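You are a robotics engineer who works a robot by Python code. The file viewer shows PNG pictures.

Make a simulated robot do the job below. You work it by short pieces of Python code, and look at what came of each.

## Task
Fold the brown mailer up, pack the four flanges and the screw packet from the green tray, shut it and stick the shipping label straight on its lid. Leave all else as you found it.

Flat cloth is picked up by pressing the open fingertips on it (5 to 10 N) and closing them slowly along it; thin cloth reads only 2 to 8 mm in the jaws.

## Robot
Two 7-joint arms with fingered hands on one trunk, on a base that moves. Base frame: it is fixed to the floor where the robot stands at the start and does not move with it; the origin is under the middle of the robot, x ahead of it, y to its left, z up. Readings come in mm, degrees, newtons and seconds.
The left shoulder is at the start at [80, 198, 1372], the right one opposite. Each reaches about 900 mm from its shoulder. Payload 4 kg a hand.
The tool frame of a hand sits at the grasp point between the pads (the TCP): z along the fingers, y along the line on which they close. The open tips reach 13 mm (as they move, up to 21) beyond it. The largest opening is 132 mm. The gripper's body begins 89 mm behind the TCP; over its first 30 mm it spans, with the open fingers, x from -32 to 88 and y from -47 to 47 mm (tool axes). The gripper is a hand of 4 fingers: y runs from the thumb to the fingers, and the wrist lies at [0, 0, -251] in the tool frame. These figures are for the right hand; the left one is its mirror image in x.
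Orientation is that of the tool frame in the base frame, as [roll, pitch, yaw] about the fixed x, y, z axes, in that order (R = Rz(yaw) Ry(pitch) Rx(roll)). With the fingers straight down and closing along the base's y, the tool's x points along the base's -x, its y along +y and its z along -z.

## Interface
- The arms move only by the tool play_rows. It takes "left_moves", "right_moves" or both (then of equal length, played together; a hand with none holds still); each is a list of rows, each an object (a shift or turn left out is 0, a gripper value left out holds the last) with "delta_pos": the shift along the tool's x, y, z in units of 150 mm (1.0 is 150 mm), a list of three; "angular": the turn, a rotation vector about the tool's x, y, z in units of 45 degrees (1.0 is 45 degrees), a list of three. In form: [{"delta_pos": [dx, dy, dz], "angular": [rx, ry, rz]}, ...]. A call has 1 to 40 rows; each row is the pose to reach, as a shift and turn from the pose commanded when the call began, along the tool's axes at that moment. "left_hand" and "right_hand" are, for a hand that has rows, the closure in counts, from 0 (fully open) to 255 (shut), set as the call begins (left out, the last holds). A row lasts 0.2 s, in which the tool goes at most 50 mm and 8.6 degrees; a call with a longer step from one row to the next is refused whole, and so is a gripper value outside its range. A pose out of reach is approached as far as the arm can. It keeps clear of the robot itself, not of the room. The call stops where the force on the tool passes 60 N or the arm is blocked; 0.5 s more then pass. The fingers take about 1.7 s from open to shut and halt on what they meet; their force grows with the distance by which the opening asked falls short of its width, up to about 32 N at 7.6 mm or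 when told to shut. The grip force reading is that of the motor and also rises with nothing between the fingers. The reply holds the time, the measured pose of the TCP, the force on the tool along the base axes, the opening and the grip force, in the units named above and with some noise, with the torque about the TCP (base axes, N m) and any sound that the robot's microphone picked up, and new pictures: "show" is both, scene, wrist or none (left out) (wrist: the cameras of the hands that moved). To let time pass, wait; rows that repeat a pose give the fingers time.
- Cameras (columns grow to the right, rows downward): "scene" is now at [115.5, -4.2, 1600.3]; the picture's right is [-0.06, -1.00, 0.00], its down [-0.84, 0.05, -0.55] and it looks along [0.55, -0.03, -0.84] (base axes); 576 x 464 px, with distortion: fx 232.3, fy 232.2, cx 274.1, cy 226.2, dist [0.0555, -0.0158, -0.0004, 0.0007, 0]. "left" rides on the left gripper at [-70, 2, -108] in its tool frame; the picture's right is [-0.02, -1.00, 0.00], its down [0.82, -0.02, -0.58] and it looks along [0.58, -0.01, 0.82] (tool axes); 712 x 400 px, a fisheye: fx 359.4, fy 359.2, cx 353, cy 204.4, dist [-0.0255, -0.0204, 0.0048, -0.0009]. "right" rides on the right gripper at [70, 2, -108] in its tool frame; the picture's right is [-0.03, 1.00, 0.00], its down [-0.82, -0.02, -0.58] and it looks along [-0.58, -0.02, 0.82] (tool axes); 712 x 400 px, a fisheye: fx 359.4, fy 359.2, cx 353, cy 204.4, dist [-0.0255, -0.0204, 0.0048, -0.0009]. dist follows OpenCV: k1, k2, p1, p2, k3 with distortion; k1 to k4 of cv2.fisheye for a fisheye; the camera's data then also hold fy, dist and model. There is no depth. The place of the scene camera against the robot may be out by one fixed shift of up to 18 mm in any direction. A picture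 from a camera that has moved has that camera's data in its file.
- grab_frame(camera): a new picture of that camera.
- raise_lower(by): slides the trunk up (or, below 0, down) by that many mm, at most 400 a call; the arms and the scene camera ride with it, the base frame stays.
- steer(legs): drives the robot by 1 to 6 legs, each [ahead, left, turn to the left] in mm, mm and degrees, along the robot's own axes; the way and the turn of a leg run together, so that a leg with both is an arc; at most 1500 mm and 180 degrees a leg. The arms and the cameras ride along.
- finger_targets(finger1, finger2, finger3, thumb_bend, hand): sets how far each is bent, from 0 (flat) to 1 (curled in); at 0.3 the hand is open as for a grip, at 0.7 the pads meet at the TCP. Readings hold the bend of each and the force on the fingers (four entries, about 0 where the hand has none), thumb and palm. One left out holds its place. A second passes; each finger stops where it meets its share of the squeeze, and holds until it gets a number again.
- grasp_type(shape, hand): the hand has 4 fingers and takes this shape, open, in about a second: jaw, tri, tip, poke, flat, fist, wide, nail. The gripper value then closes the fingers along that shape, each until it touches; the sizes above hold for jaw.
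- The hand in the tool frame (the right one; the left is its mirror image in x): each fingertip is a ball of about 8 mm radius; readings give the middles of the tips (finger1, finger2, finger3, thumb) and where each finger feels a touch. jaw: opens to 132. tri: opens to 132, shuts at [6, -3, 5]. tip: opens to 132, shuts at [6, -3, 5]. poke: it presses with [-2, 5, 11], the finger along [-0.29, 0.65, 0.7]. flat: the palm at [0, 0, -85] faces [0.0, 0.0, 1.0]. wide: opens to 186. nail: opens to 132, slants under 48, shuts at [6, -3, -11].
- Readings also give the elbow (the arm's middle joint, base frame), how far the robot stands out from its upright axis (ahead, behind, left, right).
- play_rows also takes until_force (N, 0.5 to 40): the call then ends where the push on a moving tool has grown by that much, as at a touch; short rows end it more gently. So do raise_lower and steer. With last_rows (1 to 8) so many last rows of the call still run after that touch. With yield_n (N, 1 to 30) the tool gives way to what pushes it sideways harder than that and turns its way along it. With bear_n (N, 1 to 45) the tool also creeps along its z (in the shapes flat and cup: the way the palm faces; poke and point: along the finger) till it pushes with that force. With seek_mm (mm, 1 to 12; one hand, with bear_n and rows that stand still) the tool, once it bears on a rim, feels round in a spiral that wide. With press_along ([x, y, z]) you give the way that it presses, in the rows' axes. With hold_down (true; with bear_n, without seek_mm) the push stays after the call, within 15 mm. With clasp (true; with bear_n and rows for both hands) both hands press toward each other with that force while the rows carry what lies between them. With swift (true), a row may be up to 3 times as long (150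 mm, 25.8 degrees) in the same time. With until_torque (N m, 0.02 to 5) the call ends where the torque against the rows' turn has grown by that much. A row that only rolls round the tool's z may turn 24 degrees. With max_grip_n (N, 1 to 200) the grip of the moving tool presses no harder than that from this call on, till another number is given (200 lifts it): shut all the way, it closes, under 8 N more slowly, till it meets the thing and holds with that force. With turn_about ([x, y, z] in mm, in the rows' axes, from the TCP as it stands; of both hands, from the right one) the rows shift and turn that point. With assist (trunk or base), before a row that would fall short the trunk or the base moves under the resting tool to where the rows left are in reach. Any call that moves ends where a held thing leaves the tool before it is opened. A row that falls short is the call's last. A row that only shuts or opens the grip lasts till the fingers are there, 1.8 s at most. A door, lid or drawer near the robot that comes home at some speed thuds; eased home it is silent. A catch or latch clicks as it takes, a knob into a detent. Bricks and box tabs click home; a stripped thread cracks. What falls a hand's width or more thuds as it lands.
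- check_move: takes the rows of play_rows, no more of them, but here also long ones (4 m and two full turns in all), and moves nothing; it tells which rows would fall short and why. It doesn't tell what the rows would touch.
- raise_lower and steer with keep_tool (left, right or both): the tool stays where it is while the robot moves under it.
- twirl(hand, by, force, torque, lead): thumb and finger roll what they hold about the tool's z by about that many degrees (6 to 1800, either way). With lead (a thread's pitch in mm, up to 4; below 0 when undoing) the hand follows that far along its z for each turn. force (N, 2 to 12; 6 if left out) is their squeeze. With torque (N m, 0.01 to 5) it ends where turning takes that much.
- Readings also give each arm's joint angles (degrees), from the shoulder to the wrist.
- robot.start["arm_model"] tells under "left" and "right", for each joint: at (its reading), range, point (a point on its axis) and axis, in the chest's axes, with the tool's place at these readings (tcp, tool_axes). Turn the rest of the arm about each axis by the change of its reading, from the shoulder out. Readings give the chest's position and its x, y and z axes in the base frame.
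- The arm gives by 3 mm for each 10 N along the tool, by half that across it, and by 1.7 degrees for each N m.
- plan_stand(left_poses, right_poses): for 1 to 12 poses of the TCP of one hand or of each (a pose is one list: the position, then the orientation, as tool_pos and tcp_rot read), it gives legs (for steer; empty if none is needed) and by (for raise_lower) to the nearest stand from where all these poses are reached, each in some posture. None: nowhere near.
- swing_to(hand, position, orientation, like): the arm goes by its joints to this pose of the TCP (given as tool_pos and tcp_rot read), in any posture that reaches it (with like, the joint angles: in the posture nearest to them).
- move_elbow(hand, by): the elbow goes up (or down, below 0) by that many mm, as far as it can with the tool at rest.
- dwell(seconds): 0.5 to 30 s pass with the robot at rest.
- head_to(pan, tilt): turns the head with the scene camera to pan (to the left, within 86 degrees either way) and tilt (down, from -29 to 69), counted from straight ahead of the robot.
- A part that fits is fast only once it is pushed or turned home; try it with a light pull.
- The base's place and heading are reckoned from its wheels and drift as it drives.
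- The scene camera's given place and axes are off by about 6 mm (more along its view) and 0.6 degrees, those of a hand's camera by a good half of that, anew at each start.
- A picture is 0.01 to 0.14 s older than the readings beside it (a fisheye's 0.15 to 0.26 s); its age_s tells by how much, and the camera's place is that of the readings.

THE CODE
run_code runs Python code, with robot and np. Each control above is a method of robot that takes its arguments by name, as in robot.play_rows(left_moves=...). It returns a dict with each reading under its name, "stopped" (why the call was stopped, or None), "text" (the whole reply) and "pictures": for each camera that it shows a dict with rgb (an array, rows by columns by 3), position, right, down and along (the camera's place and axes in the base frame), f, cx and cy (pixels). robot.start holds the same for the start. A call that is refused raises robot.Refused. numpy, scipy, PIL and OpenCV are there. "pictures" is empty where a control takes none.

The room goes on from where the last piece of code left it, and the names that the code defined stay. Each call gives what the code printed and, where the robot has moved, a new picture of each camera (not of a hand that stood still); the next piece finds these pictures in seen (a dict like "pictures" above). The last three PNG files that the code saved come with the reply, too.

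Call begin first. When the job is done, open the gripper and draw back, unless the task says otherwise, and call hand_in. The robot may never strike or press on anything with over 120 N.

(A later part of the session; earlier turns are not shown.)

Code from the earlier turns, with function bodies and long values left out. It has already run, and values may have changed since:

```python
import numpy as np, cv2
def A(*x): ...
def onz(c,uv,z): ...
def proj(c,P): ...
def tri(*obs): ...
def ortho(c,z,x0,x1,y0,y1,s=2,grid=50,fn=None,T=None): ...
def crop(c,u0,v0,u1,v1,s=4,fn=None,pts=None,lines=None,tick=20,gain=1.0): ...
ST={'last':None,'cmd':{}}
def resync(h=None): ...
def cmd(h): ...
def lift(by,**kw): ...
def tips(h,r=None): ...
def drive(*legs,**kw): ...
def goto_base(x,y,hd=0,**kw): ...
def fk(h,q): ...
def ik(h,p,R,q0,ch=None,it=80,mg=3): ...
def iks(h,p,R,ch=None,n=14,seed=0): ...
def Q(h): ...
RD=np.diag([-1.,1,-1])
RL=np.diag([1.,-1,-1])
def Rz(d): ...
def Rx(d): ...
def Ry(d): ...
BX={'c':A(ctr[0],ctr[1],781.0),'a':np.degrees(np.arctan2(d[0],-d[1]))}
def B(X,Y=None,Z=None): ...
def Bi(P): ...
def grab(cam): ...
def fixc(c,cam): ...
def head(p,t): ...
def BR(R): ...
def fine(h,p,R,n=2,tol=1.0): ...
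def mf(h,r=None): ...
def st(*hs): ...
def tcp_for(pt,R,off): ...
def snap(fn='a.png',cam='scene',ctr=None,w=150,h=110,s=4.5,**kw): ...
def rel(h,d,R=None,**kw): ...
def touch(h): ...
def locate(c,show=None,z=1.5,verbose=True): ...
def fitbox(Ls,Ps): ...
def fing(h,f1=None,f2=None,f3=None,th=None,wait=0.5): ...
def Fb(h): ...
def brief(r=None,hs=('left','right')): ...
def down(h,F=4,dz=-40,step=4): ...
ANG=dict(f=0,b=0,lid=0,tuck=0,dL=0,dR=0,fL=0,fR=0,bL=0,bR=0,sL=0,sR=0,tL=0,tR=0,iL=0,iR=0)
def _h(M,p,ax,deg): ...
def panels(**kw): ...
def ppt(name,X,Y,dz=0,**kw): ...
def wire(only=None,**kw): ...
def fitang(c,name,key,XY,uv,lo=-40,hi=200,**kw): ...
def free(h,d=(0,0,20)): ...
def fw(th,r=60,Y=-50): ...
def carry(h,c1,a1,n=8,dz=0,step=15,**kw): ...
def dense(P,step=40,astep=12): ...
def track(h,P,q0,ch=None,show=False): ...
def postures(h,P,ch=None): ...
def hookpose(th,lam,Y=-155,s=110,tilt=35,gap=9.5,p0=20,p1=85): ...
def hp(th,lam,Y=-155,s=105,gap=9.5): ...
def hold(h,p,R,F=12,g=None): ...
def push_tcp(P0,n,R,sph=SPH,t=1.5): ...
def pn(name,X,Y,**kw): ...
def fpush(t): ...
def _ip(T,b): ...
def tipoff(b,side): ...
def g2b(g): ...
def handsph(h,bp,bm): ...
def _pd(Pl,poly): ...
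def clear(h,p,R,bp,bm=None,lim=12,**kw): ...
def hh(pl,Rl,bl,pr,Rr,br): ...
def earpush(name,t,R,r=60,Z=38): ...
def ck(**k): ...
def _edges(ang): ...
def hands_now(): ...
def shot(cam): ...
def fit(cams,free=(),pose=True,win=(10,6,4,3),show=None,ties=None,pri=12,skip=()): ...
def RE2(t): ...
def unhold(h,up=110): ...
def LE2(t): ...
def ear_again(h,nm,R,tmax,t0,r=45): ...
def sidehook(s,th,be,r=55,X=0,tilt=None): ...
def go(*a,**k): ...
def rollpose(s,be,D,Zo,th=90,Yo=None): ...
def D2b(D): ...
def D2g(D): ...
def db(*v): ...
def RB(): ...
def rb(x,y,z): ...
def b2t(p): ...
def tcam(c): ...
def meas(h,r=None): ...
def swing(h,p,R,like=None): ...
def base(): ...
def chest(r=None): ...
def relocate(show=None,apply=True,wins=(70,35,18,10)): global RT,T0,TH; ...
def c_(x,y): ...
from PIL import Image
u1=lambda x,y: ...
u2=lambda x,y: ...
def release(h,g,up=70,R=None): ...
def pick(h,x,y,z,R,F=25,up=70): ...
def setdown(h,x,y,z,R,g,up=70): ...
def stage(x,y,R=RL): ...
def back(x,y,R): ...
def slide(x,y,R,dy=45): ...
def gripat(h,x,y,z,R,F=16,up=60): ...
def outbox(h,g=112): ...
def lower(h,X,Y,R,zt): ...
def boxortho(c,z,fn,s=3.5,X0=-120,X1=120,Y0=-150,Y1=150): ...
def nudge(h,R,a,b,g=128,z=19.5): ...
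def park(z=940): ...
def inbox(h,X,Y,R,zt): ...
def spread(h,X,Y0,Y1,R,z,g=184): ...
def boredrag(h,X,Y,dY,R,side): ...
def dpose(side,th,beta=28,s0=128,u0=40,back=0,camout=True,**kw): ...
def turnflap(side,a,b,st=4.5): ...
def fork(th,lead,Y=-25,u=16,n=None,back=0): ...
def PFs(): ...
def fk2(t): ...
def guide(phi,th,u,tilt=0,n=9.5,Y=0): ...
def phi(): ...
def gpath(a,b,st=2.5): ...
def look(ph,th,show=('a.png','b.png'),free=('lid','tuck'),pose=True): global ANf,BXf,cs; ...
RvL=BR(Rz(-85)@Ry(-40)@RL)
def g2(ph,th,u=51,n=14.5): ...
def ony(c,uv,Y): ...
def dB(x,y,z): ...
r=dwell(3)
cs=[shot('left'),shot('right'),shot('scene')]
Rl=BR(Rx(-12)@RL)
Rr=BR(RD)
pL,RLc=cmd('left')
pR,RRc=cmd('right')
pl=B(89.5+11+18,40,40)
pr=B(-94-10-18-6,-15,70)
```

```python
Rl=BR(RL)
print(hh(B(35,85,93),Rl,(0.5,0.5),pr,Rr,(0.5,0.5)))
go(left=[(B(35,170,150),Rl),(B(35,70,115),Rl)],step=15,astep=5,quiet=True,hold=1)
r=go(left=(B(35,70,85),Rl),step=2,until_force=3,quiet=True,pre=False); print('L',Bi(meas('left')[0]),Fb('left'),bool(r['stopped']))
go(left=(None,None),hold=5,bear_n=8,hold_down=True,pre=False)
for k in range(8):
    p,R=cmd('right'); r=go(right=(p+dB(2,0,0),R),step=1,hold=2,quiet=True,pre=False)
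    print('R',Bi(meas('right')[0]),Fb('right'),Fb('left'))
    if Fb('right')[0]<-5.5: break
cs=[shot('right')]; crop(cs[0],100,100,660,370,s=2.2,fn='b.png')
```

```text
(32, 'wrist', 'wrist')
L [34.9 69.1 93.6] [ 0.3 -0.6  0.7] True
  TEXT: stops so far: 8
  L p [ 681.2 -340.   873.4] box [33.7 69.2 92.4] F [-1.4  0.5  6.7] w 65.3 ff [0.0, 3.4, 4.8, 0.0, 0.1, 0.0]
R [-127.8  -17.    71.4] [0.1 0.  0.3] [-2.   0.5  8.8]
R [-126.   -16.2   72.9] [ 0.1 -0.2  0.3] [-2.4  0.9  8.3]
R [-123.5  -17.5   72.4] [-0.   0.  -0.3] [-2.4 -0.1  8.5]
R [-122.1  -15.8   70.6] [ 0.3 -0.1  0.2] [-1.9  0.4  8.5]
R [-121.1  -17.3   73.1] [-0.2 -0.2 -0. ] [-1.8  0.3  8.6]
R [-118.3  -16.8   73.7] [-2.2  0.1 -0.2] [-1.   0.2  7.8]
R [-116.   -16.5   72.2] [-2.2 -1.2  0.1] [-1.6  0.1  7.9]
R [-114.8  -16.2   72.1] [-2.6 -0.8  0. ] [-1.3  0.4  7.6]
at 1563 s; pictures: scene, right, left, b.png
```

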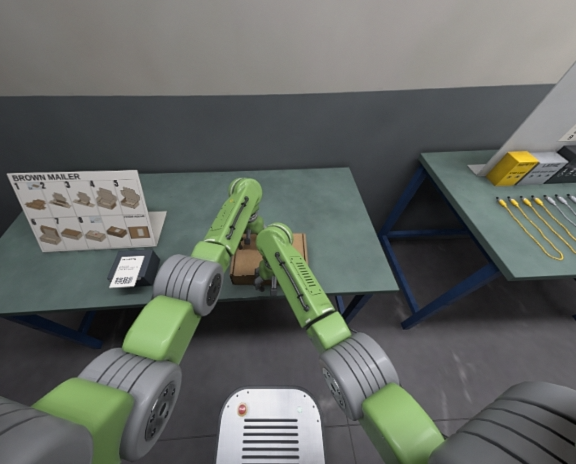

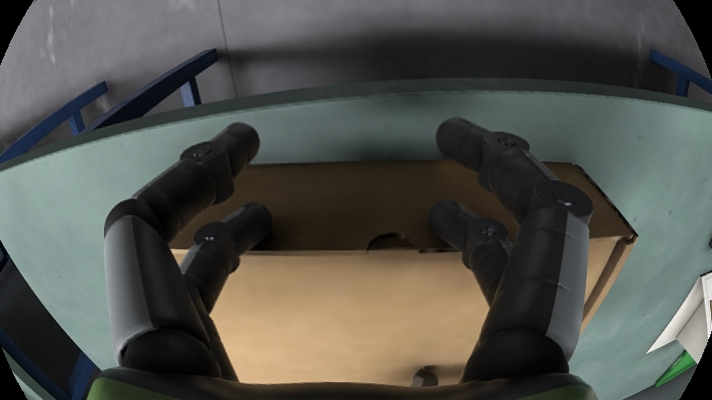

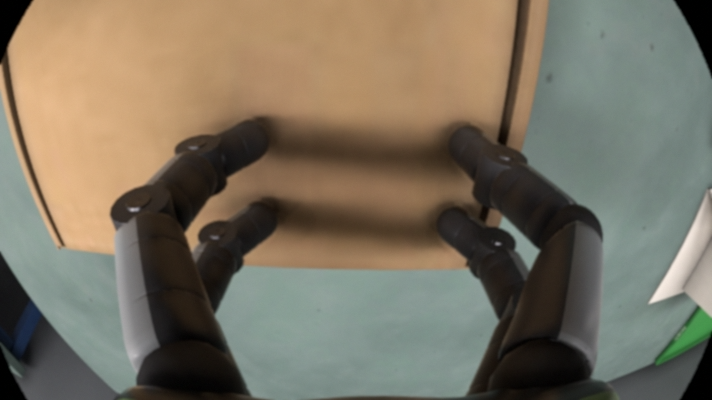

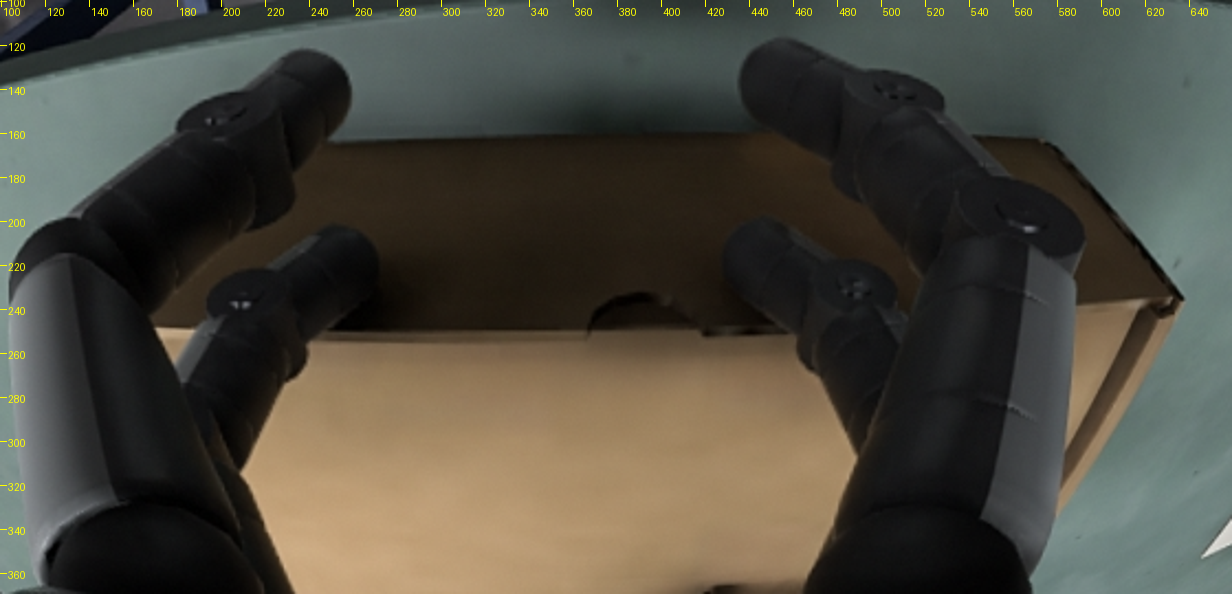

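```python
for k in range(3):
    p,R=cmd('right'); r=go(right=(p+dB(1.5,0,0),R),step=1,hold=2,quiet=True,pre=False)
    print('R',Bi(meas('right')[0]),Fb('right'),Fb('left')); 
    if 'heard' in r['text']: brief(r)
    if Fb('right')[0]<-4.5: break
p,R=cmd('right')
for k in (2,4,6,8,12):
    r=go(right=(p+dB(-k,0,0),R),step=2,hold=2,quiet=True,pre=False); print(' back',Bi(meas('right')[0])[0].round(1),Fb('right')[0].round(1))
resync('left'); pl_,Rl_=cmd('left'); go(left=(pl_+A(0,0,15),Rl_),step=4,quiet=True,pre=False); resync('left')
go(left=[(B(35,110,150),Rl),(B(-20,235,140),RvL)],step=15,astep=5,quiet=True)
go(right=[(B(-126,-15,125),Rr),(B(-40,-30,170),Rr)],step=12,quiet=True,hold=2)
go(left=(None,None),right=(None,None),lg=0,rg=0,hold=6,quiet=True)
cs=[shot('left'),shot('right'),shot('scene')]; fit(cs,free=('f','b','lid'))
crop(cs[0],200,30,540,280,s=3.4,fn='c.png'); boxortho(cs[1],80,'b.png')
```

```text
R [-114.6  -17.    73.1] [-4.3 -0.9  0.5] [-0.6  0.1  7.9]
R [-111.9  -17.6   71.9] [-7.1 -0.5  1.2] [0.6 0.1 7.2]
 back -112.2 -4.8
 back -113.9 -0.5
 back -115.6 0.1
 back -119.1 0.1
 back -123.2 -0.2
fit [ 644.2 -405.1] -3.45 {'f': np.float64(89.8), 'b': np.float64(93.5), 'lid': np.float64(87.7)} n 543 med 0.66
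at 1583 s; pictures: scene, right, left, c.png, b.png
```

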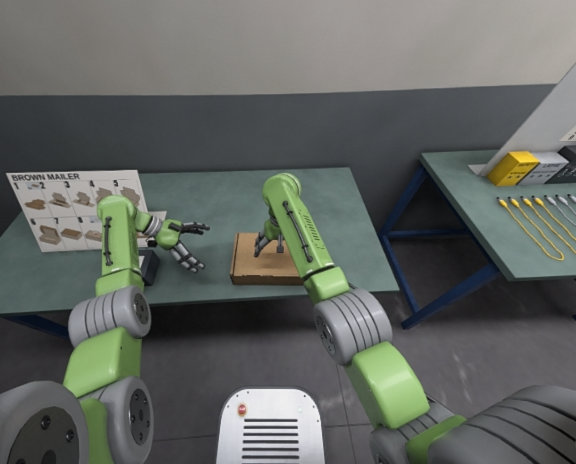

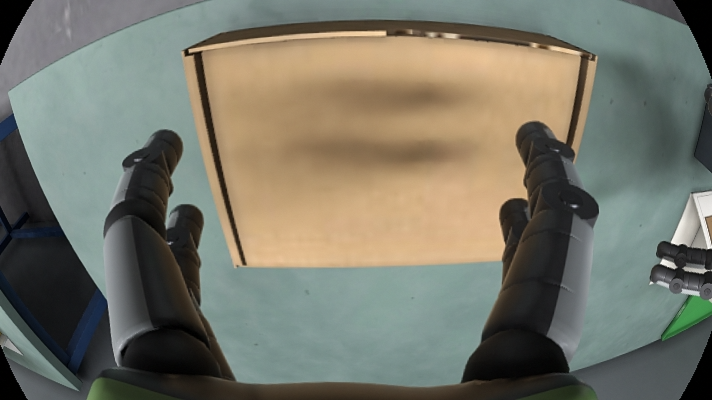

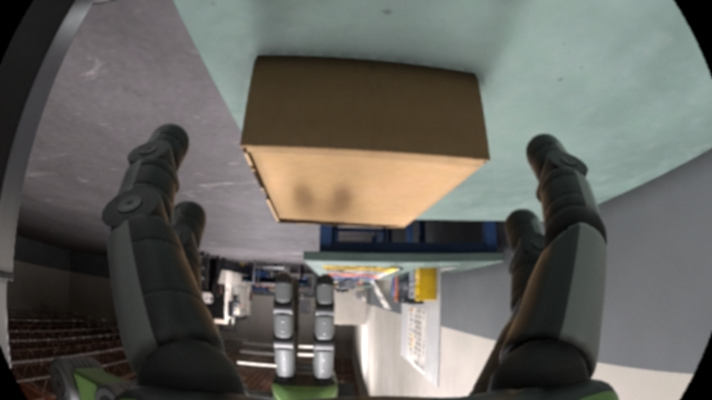

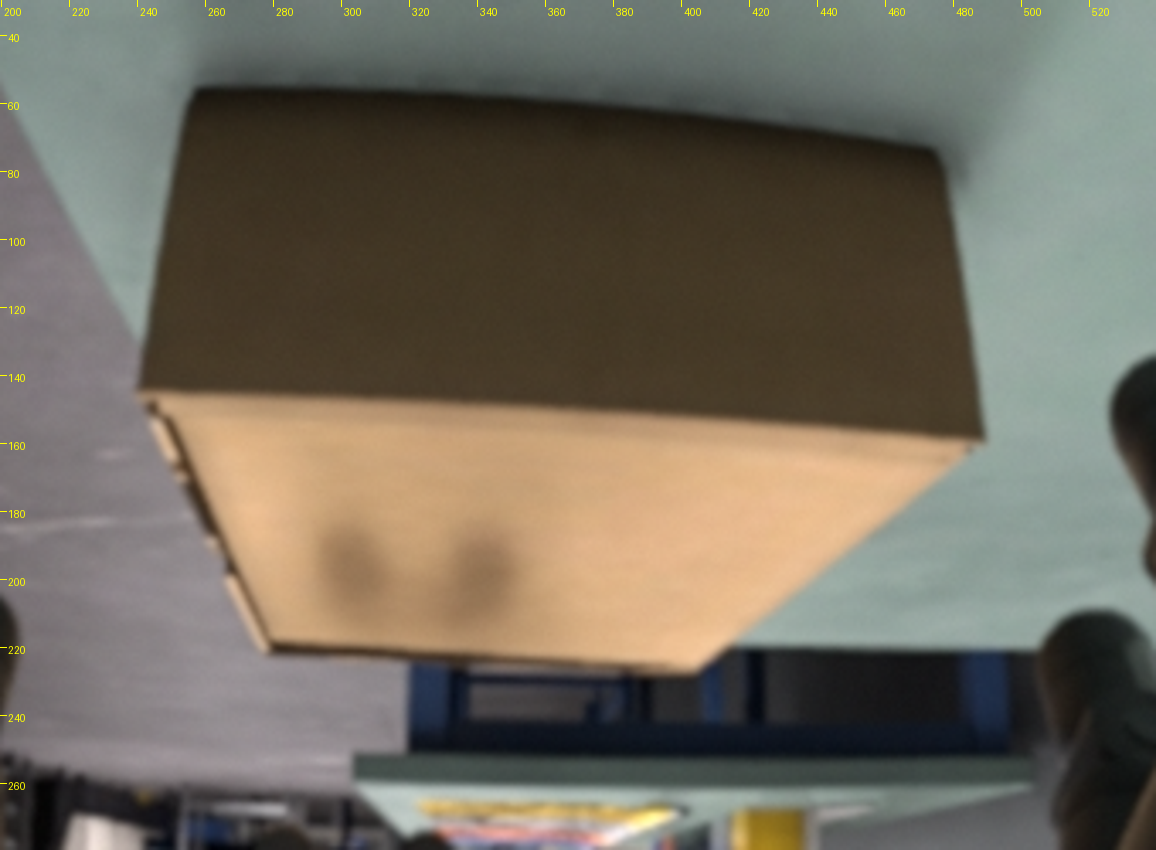

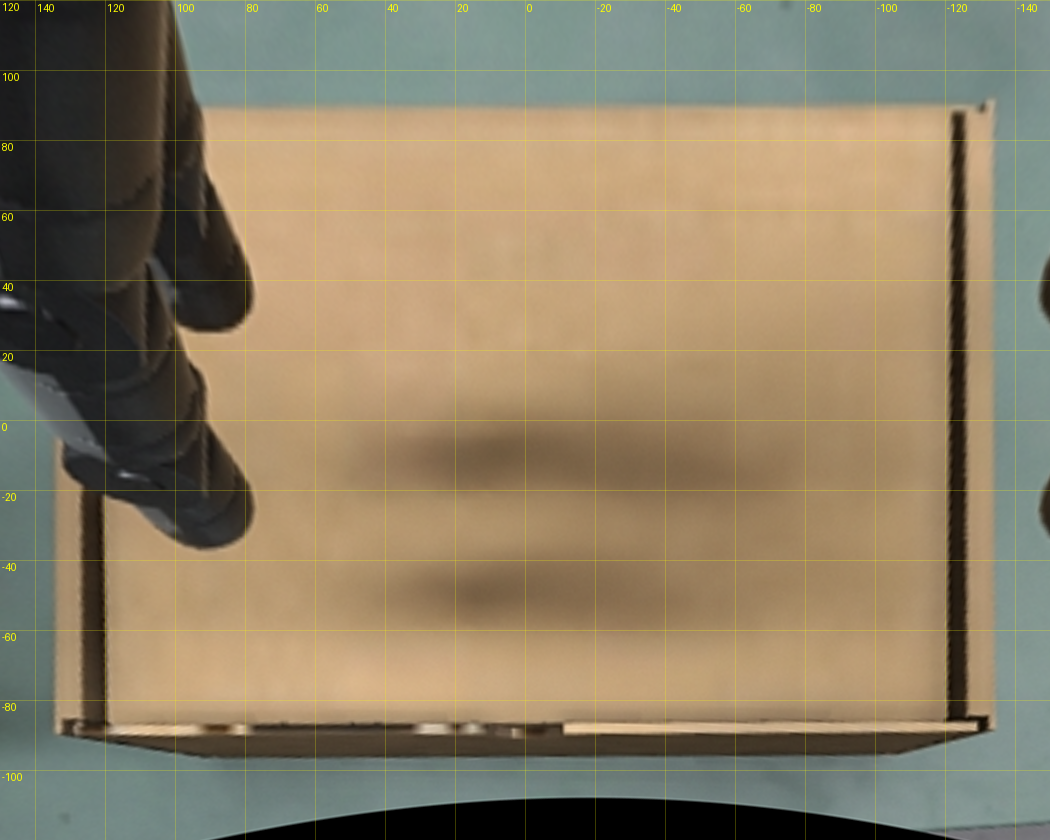

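```python
boxpose=dict(BX)
go(left=(rb(500,230,980),RB()@RL),right=(rb(500,-190,980),RB()@RD),step=15,astep=5,quiet=True)
goto_base(45,BX['c'][1]+25,0); goto_base(45,200,0); relocate(); goto_base(70,200,0)
go(right=(A(600,100,975),RD),step=15,quiet=True,hold=3)
c1=shot('right'); ortho(c1,870,500,760,-20,220,s=3.5,grid=20,fn='a.png')
go(right=(A(640,120,940),Ry(-20)@RD),step=15,astep=4,quiet=True,hold=3)
c2=shot('right'); Image.fromarray(c2['rgb'][::-1,::-1]).resize((1424,800),Image.LANCZOS).save('b.png')
```

```text
base [  53.1 -382.9    0.1] None
base [ 47.  201.7  -1. ] None
relocate [-1.5 13.2 -0.3] n 130 med 1.3
 base [ 48.5 188.4  -0.7]
base [ 71.5 194.8  -0.6] None
at 1598 s; pictures: scene, right, left, a.png, b.png
```

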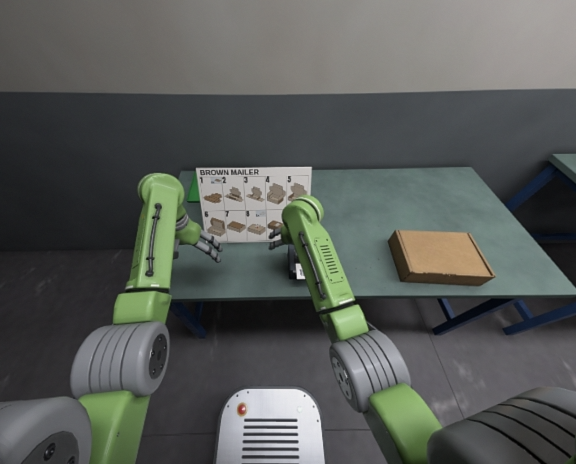

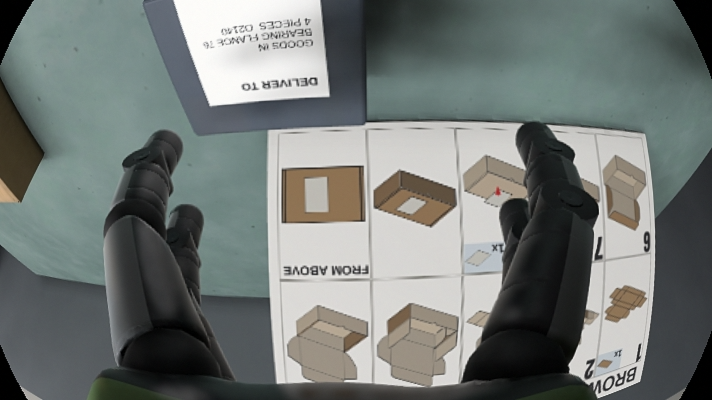

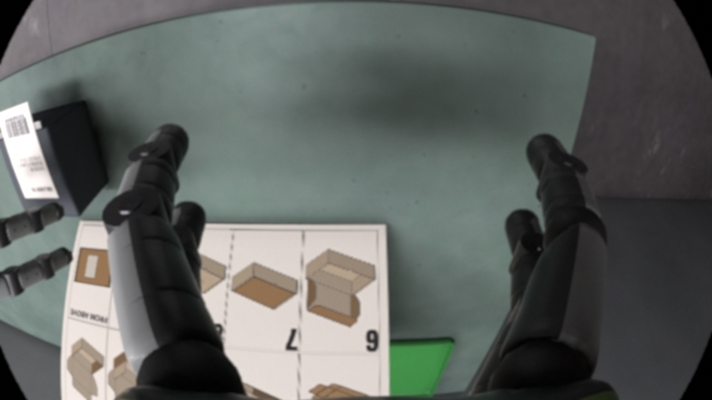

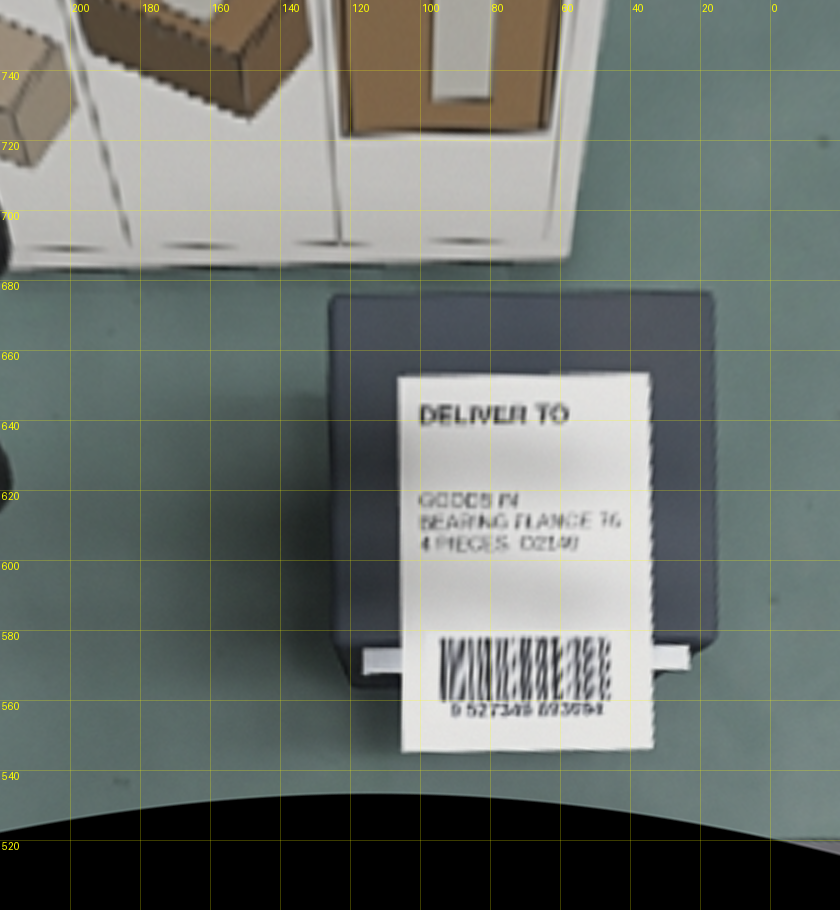

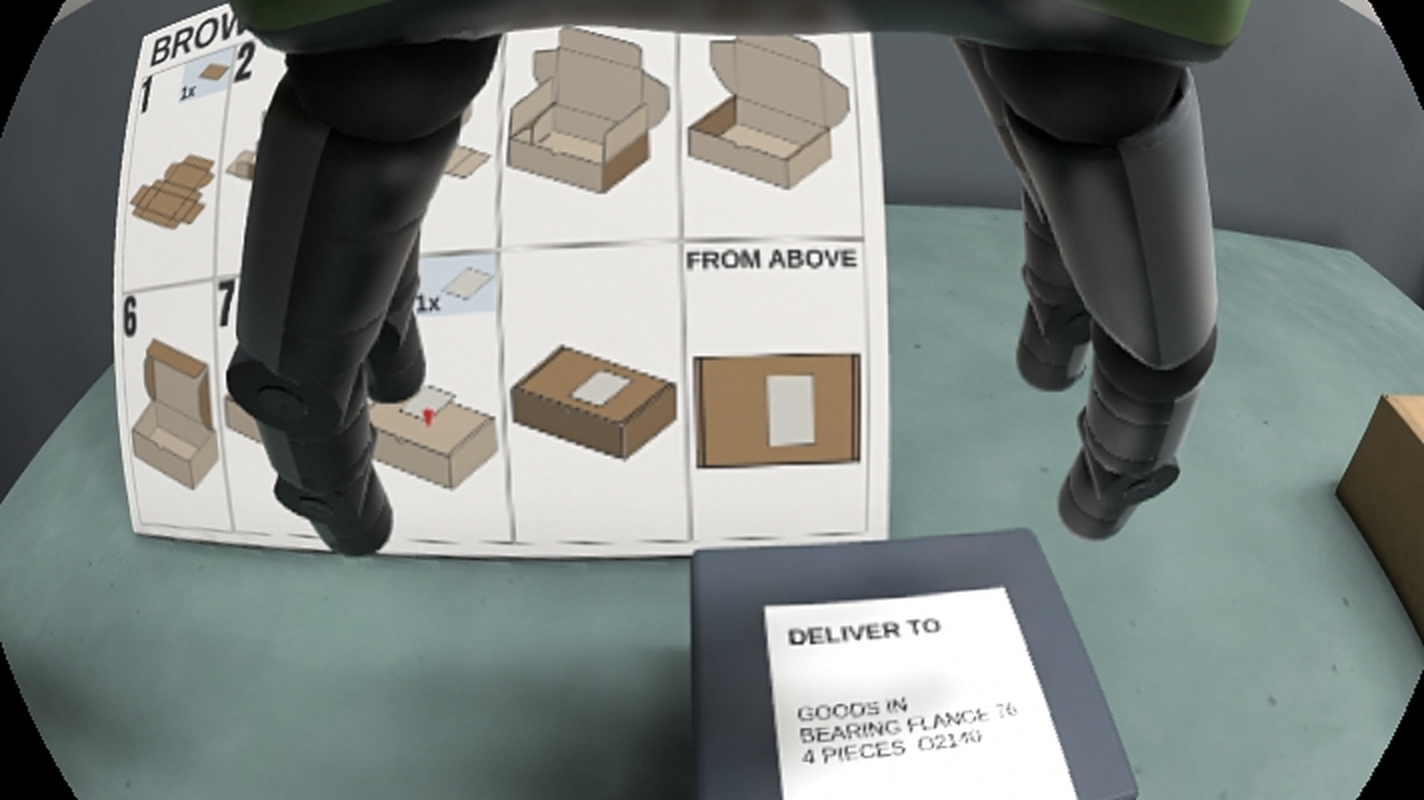

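```python
import cv2
crop(c2,270,155,380,235,s=10,fn='a.png')
# side view with the right hand camera
Rs=Rz(80)@Ry(-45)@RD
print(ck(right=[(A(590,40,960),RD),(A(570,-60,900),Rs)]))
go(right=[(A(590,40,965),RD),(A(570,-60,905),Rs)],step=15,astep=5,quiet=True,hold=3)
c3=shot('right'); crop(c3,180,60,560,340,s=3,fn='b.png'); print(Q('right'))
```

```text
['every row is in reach']
True
[  31.    -4.7   59.    37.9   94.2 -135.2 -143.1]
at 1605 s; pictures: scene, right, a.png, b.png
```

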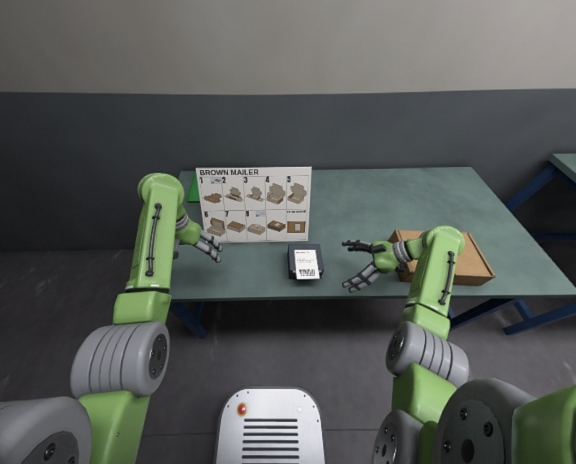

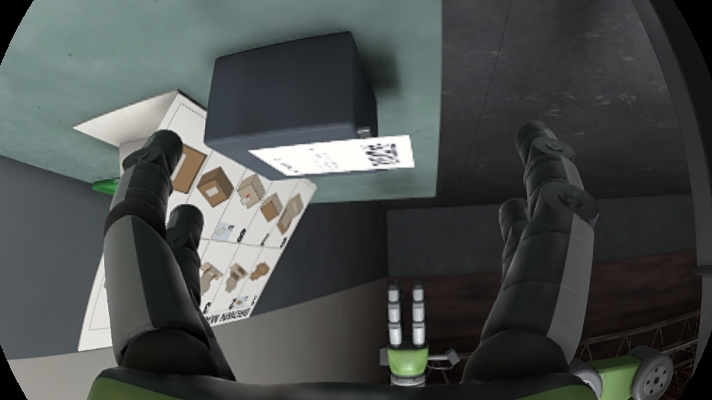

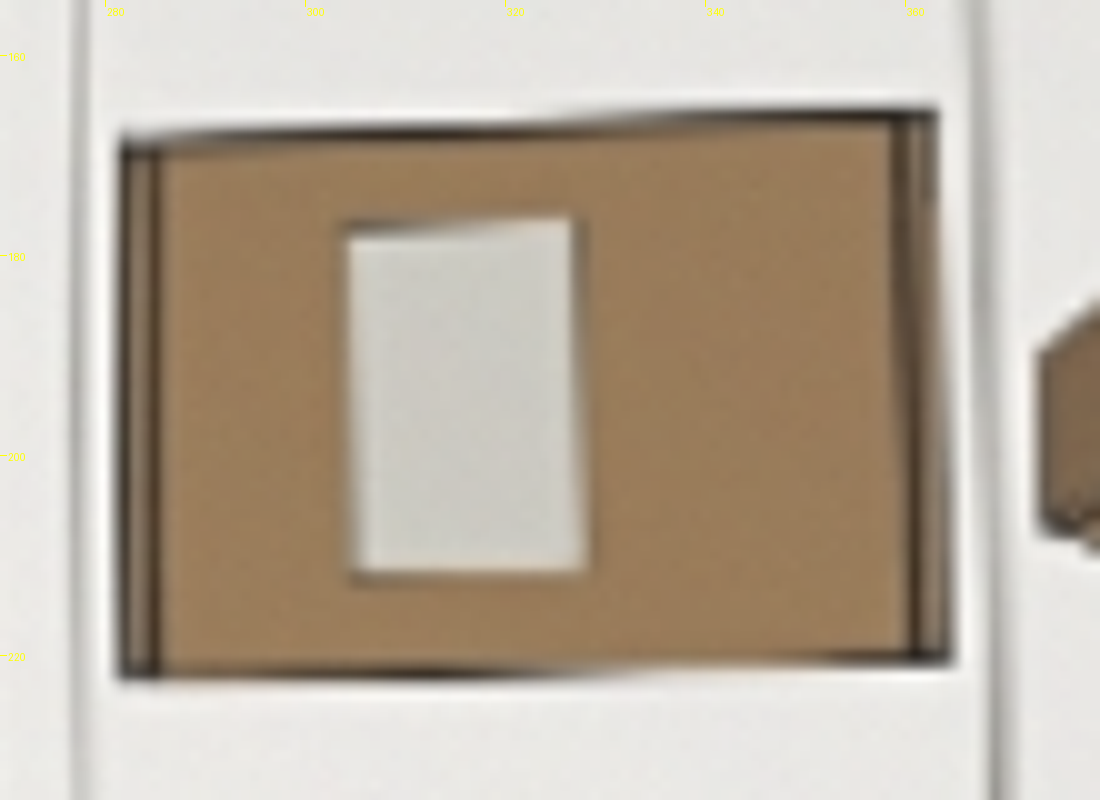

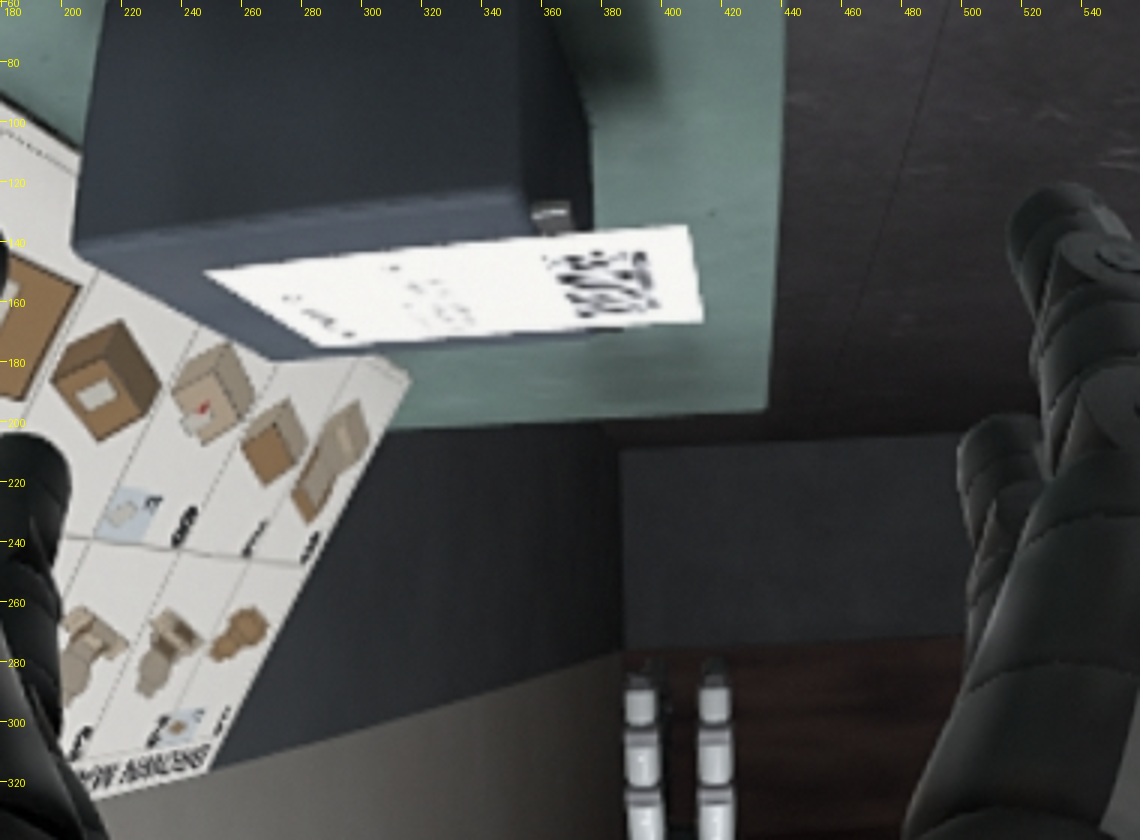

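```python
def nrm(c,uv):
    q=onz(c,uv,c['position'][2]-100)-c['position']; return np.array([q@c['right'],q@c['down']])/(q@c['along'])
f=lambda x,y:(270+x/10-0.5,155+y/10-0.5)
src=np.float32([nrm(c2,f(*q)) for q in ((124,140),(930,112),(948,660),(124,676))])
dst=np.float32([(-89,-134),(-89,134),(89,134),(89,-134)])
H=cv2.getPerspectiveTransform(src,dst)
lab=cv2.perspectiveTransform(np.float32([[nrm(c2,f(*q)) for q in ((343,229),(576,214),(590,574),(354,577))]]),H)[0]; print(lab,lab.mean(0))
g=lambda x,y:(180+x/3,60+y/3)
def from_ortho(px,py): return proj(c1,A(760-py/3.5,220-px/3.5,870))
LC=[]
for a,b in (((653,748),(686,226)),((402,751),(704,321)),((398,377),(320,347)),((650,373),(204,271))):
    P,e=tri((c1,from_ortho(*a)),(c3,g(*b))); LC.append(P); print(P,e)
LC=np.array(LC); print('centre',LC.mean(0),'w',np.linalg.norm(LC[0]-LC[1]),'l',np.linalg.norm(LC[0]-LC[3]),'yaw',np.degrees(np.arctan2(*(LC[2]+LC[3]-LC[0]-LC[1])[1::-1])))
print('bar',tri((c1,from_ortho(690,669)),(c3,g(569,208))),tri((c1,from_ortho(690,646)),(c3,g(533,211))))
print('body',tri((c1,from_ortho(716,640)),(c3,g(521,190))),tri((c1,from_ortho(713,292)),(c3,g(74,245))))
```

```text
[[-56.1 -59.5]
 [-58.5  17.7]
 [ 59.   20.1]
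 [ 58.3 -56.8]] [  0.7 -19.6]
[547.4  28.7 854.8] [0.6, 0.6]
[546.1 105.3 855.2] [1.1, 0.9]
[660.5 106.6 854.9] [0.6, 0.5]
[661.2  30.  854.8] [1.2, 1.3]
centre [603.8  67.7 854.9] w 76.62710086748555 l 113.85829336783678 yaw 0.6576816930407927
bar (array([571.3,  17. , 853.5]), [1.2, 1.4]) (array([578.6,  17. , 853.5]), [0.9, 1.0])
body (array([580.1,   8.6, 852.2]), [1.7, 2.1]) (array([687.3,  10. , 851.8]), [1.9, 2.2])
at 1605 s; pictures: none, as the robot has not moved
```

```python
go(right=(A(570,-90,960),Rz(30)@Ry(-25)@RD),step=15,astep=5,quiet=True)
def RH(pitch,roll,yaw=0): return Rz(yaw)@Ry(pitch)@Rx(roll)@Ry(-90)@RL
print(chest()[0],Q('left'))
for roll in (90,-90):
    print('roll',roll,RH(0,roll).round(1).tolist())
    ch=(A(-120,-70,1270),np.eye(3))
    P=[(A(430,130,930),Ry(-10)@RL),(A(450,100,900),Ry(-50)@RL),(A(490,67,870),RH(0,roll)),(A(552,67,855),RH(0,roll)),(A(470,67,900),RH(0,roll)),(A(470,67,930),RH(20,roll))]
    w,qs=track('left',P,Q('left'),ch); print(round(w,1)); print(qs[::3].round())
    ch=(A(-10,-420,1330),np.eye(3))
    q,e,ea=ik('left',A(598,-425,896),RH(20,roll),qs[-1],ch); print(' place',q.round(),e,ea)
print(iks('right',A(705,-425,880),Ry(-20)@RD,ch))
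```

```text
[  74.5  197.3 1347.2] [   4.5  -20.8   96.3   30.5   49.6 -133.7  -45.2]
roll 90 [[0.0, 0.0, 1.0], [-1.0, -0.0, 0.0], [0.0, -1.0, -0.0]]
0.2
[[   0.  -14.   91.   34.   44. -125.  -46.]
 [  -3.  -40.   80.   70.   21.  -82.  -63.]
 [ -12.  -42.   65.   77.   -8.  -53.  -73.]
 [ -16.  -36.   52.   76.  -41.  -36.  -79.]
 [ -14.  -23.   29.   80.  -88.  -20.  -71.]
 [ -10.    1.    4.   76. -127.  -15.  -44.]
 [ -13.  -25.   25.   87.  -98.  -15.  -74.]]
 place [-35. -23.  58.  47. -56. -41. -94.] 0.01318841197923711 0.0014963274983633252
roll -90 [[0.0, 0.0, 1.0], [1.0, -0.0, -0.0], [0.0, 1.0, -0.0]]
27.9
[[   0.  -14.   91.   34.   44. -125.  -46.]
 [  -3.  -40.   80.   70.   21.  -82.  -63.]
 [  -2.  -44.   67.   77.   19.  -49.  -61.]
 [  -2.  -41.   58.   74.   26.  -22.  -53.]
 [  -9.  -38.   58.   56.   29.   12.  -43.]
 [ -10.  -16.   45.   44.   25.   23.  -35.]
 [ -13.  -44.   65.   55.   40.   21.  -49.]]
 place [ -35.  -23.   58.   47.  103.   41. -116.] 0.005299707921694549 0.0008058938185610239
[array([-19.3,  47.5,   3.5,  41.3, 147.7,  87.5,  84.6]), array([-19.3,  42.3,  24. ,  19.9,  15.7, -79.8, -46.4])]
at 1607 s; pictures: scene, right
```

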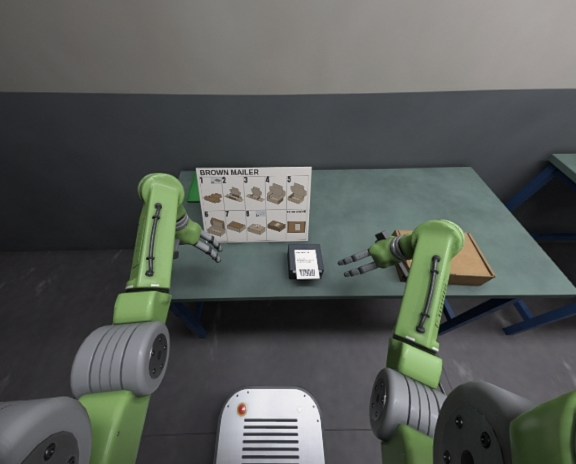

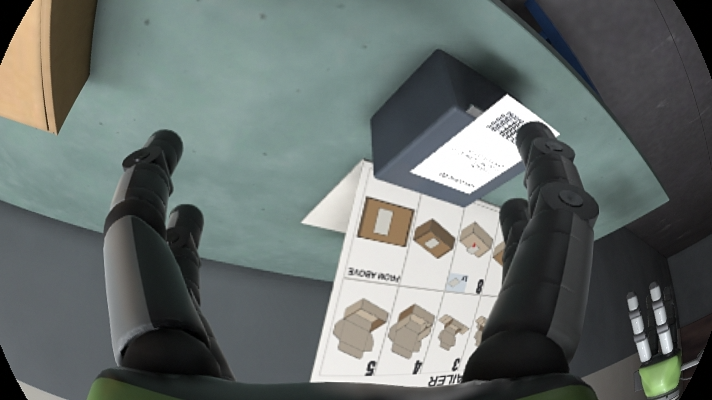

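```python
goto_base(-135,195,0); goto_base(-135,-55,0); relocate()
print(meas('left')[0],meas('right')[0],chest()[0])
P=[(A(400,150,950),Ry(-10)@RL),(A(450,110,910),Ry(-50)@RL),(A(480,68,868),RH(0,90)),(A(500,68,855),RH(0,90))]
print(ck(left=P+[(A(553,68,855),RH(0,90))]))
go(left=P,lg=150,step=15,astep=4,quiet=True,hold=3); print(Q('left'),ST['last']['left_grip_width'])
print(ck(right=[(A(500,-80,960),Rz(55)@Ry(-35)@RD)]))
```

```text
base [-133.8  195.4   -0.9] None
base [-132.3  -53.     0.5] None
relocate [  1.4 -23.8   1.1] n 129 med 1.7
 base [-133.3  -29.2   -0.5]
[366.9 192.5 979.6] [ 362.6 -322.   962.1] [-130.9  -32.7 1346.9]
['every row is in reach']
True
[ -17.2   -2.5    9.6   58.3 -134.   -34.4  -24.5] 53.4
['every row is in reach']
True
at 1622 s; pictures: scene, right, left
```

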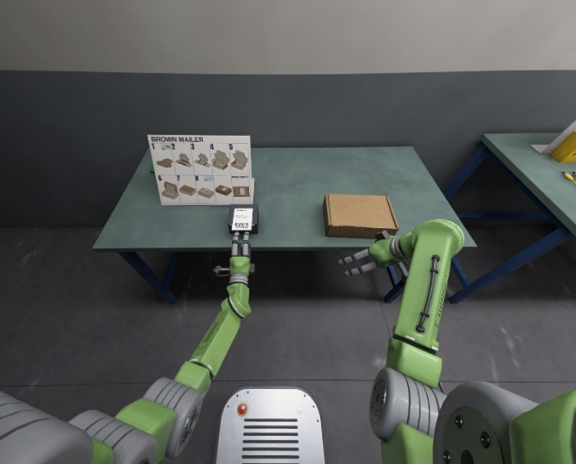

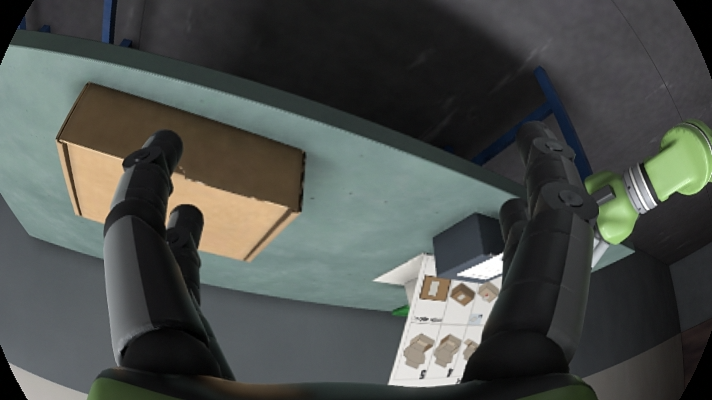

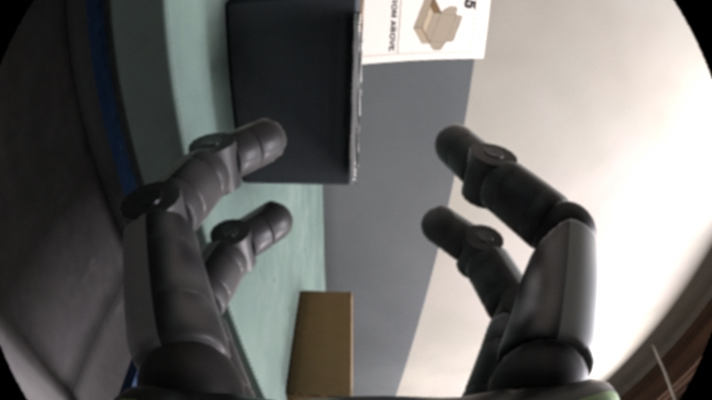

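```python
go(right=(A(505,-65,935),Rz(65)@Ry(-30)@RD),step=15,astep=5,quiet=True,hold=3)
cr=shot('right'); cl=shot('left')
ortho(cr,855,440,700,-20,160,s=4,grid=20,fn='a.png')
t=tips('left'); print(t)
crop(cr,180,40,620,330,s=2.6,fn='b.png',pts=t)
crop(cl,240,0,480,280,s=3.5,fn='c.png',lines=[LC[[0,1,2,3,0]]])
```

```text
[[502.5  86.5 821.3]
 [501.9  51.4 820.6]
 [503.   51.1 890.9]
 [503.7  87.7 890.3]]
at 1627 s; pictures: scene, right, a.png, b.png, c.png
```

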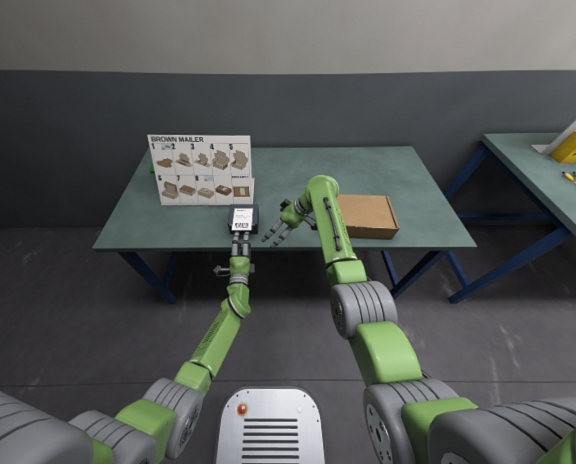

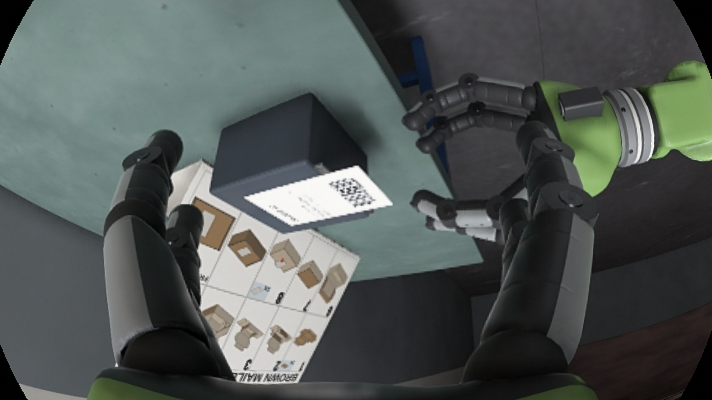

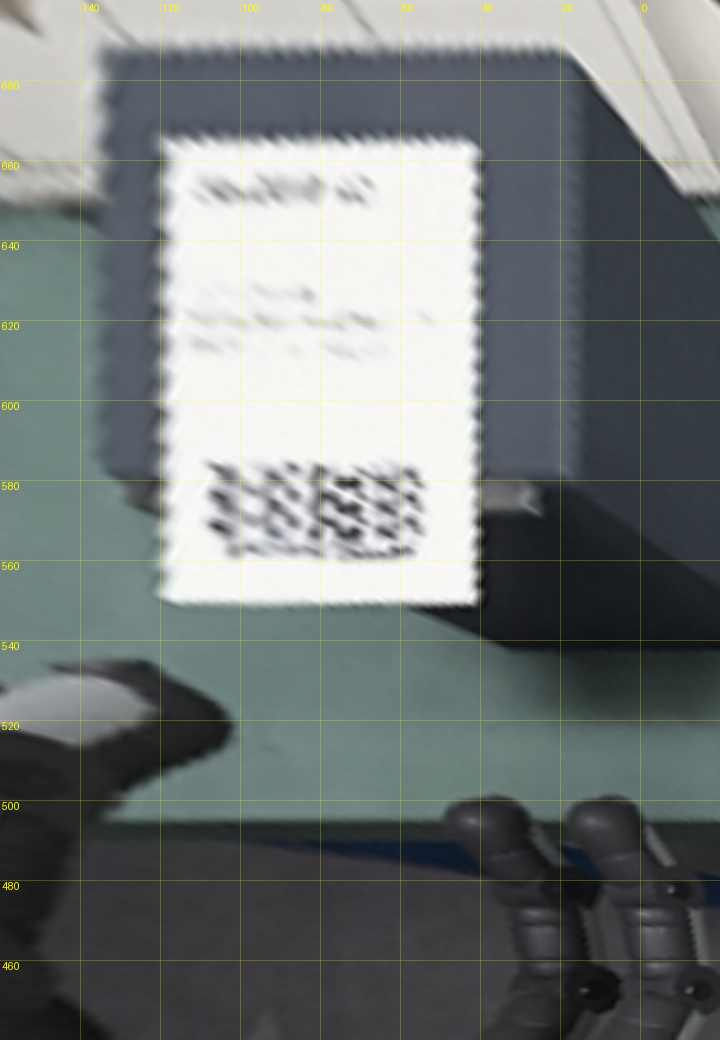

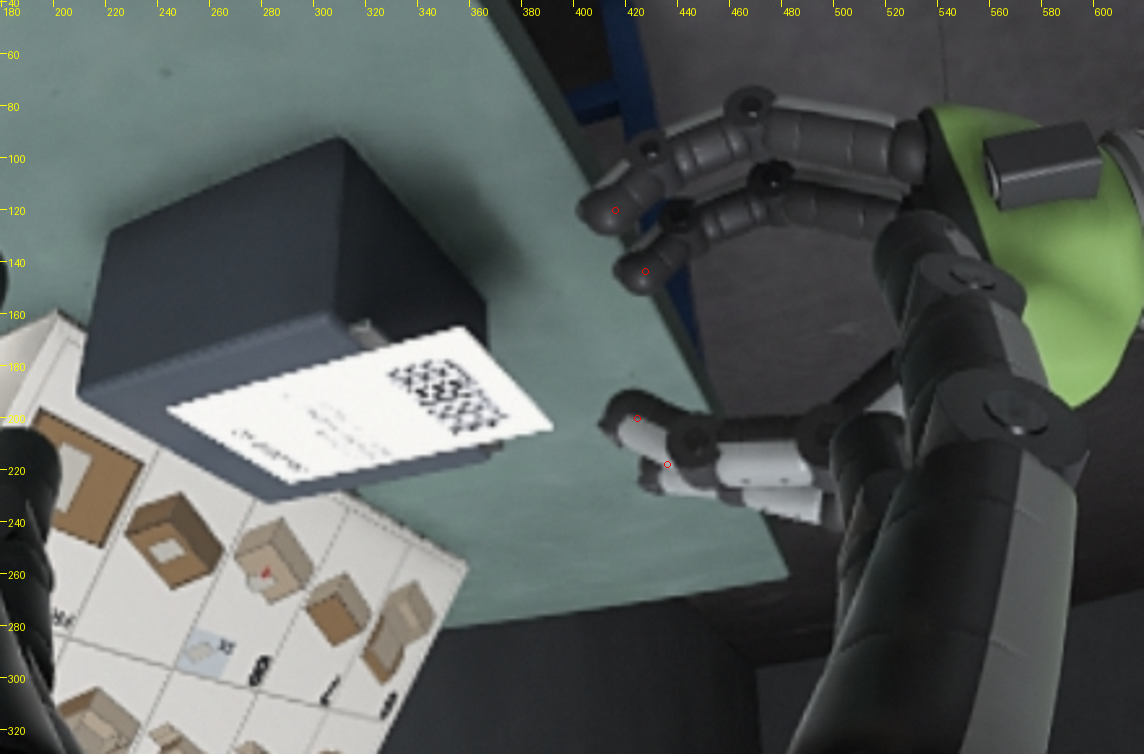

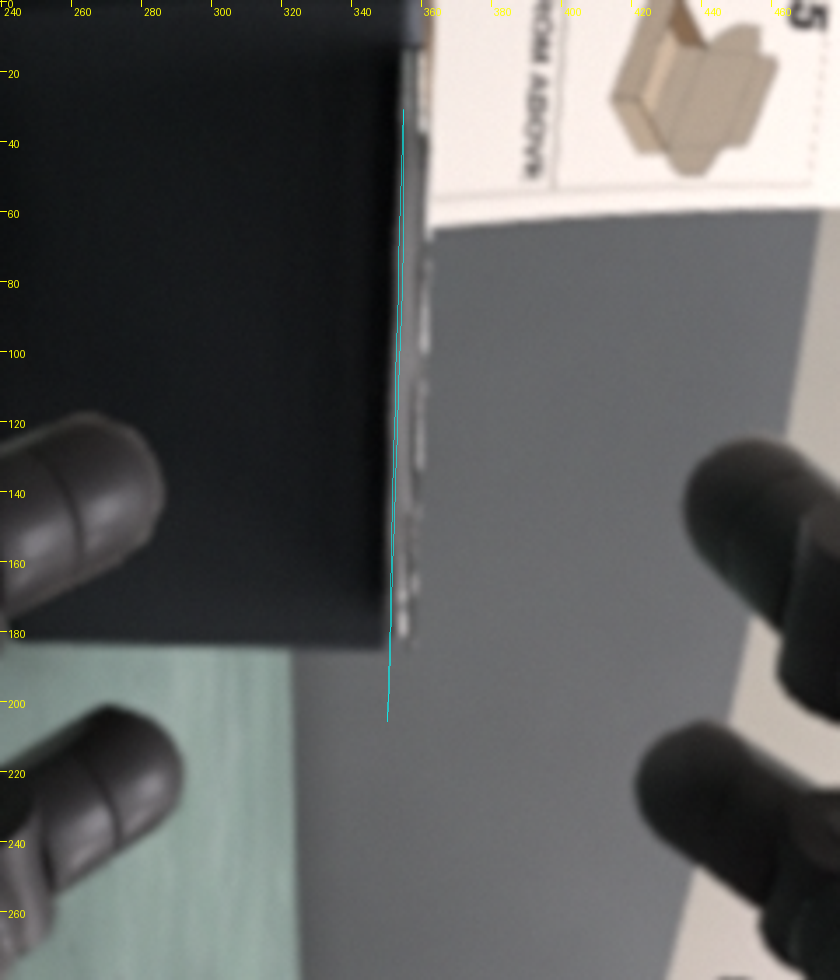

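```python
R0=RH(0,90,0.6)
go(left=(A(505,73,858),R0),lg=205,hold=5,step=5,quiet=True); fine('left',A(528,73,858),R0)
print(ST['last']['left_grip_width'])
go(right=(A(530,-25,935),Rz(80)@Ry(-15)@RD),step=10,astep=4,quiet=True,hold=3)
cr2=shot('right'); cl=shot('left'); t=tips('left'); print(t)
ortho(cr2,858,460,700,-10,150,s=4,grid=20,fn='a.png')
crop(cr2,180,40,620,330,s=2.6,fn='b.png',pts=t)
LC2=LC+A(0,6,3.3)
crop(cl,240,0,480,280,s=3.5,fn='c.png',lines=[LC2[[0,1,2,3,0]]])
```

```text
26.1
[[534.2  91.  836.6]
 [535.   54.4 836.2]
 [535.2  55.3 877.8]
 [535.2  91.2 878.5]]
at 1632 s; pictures: scene, right, left, a.png, b.png, c.png
```

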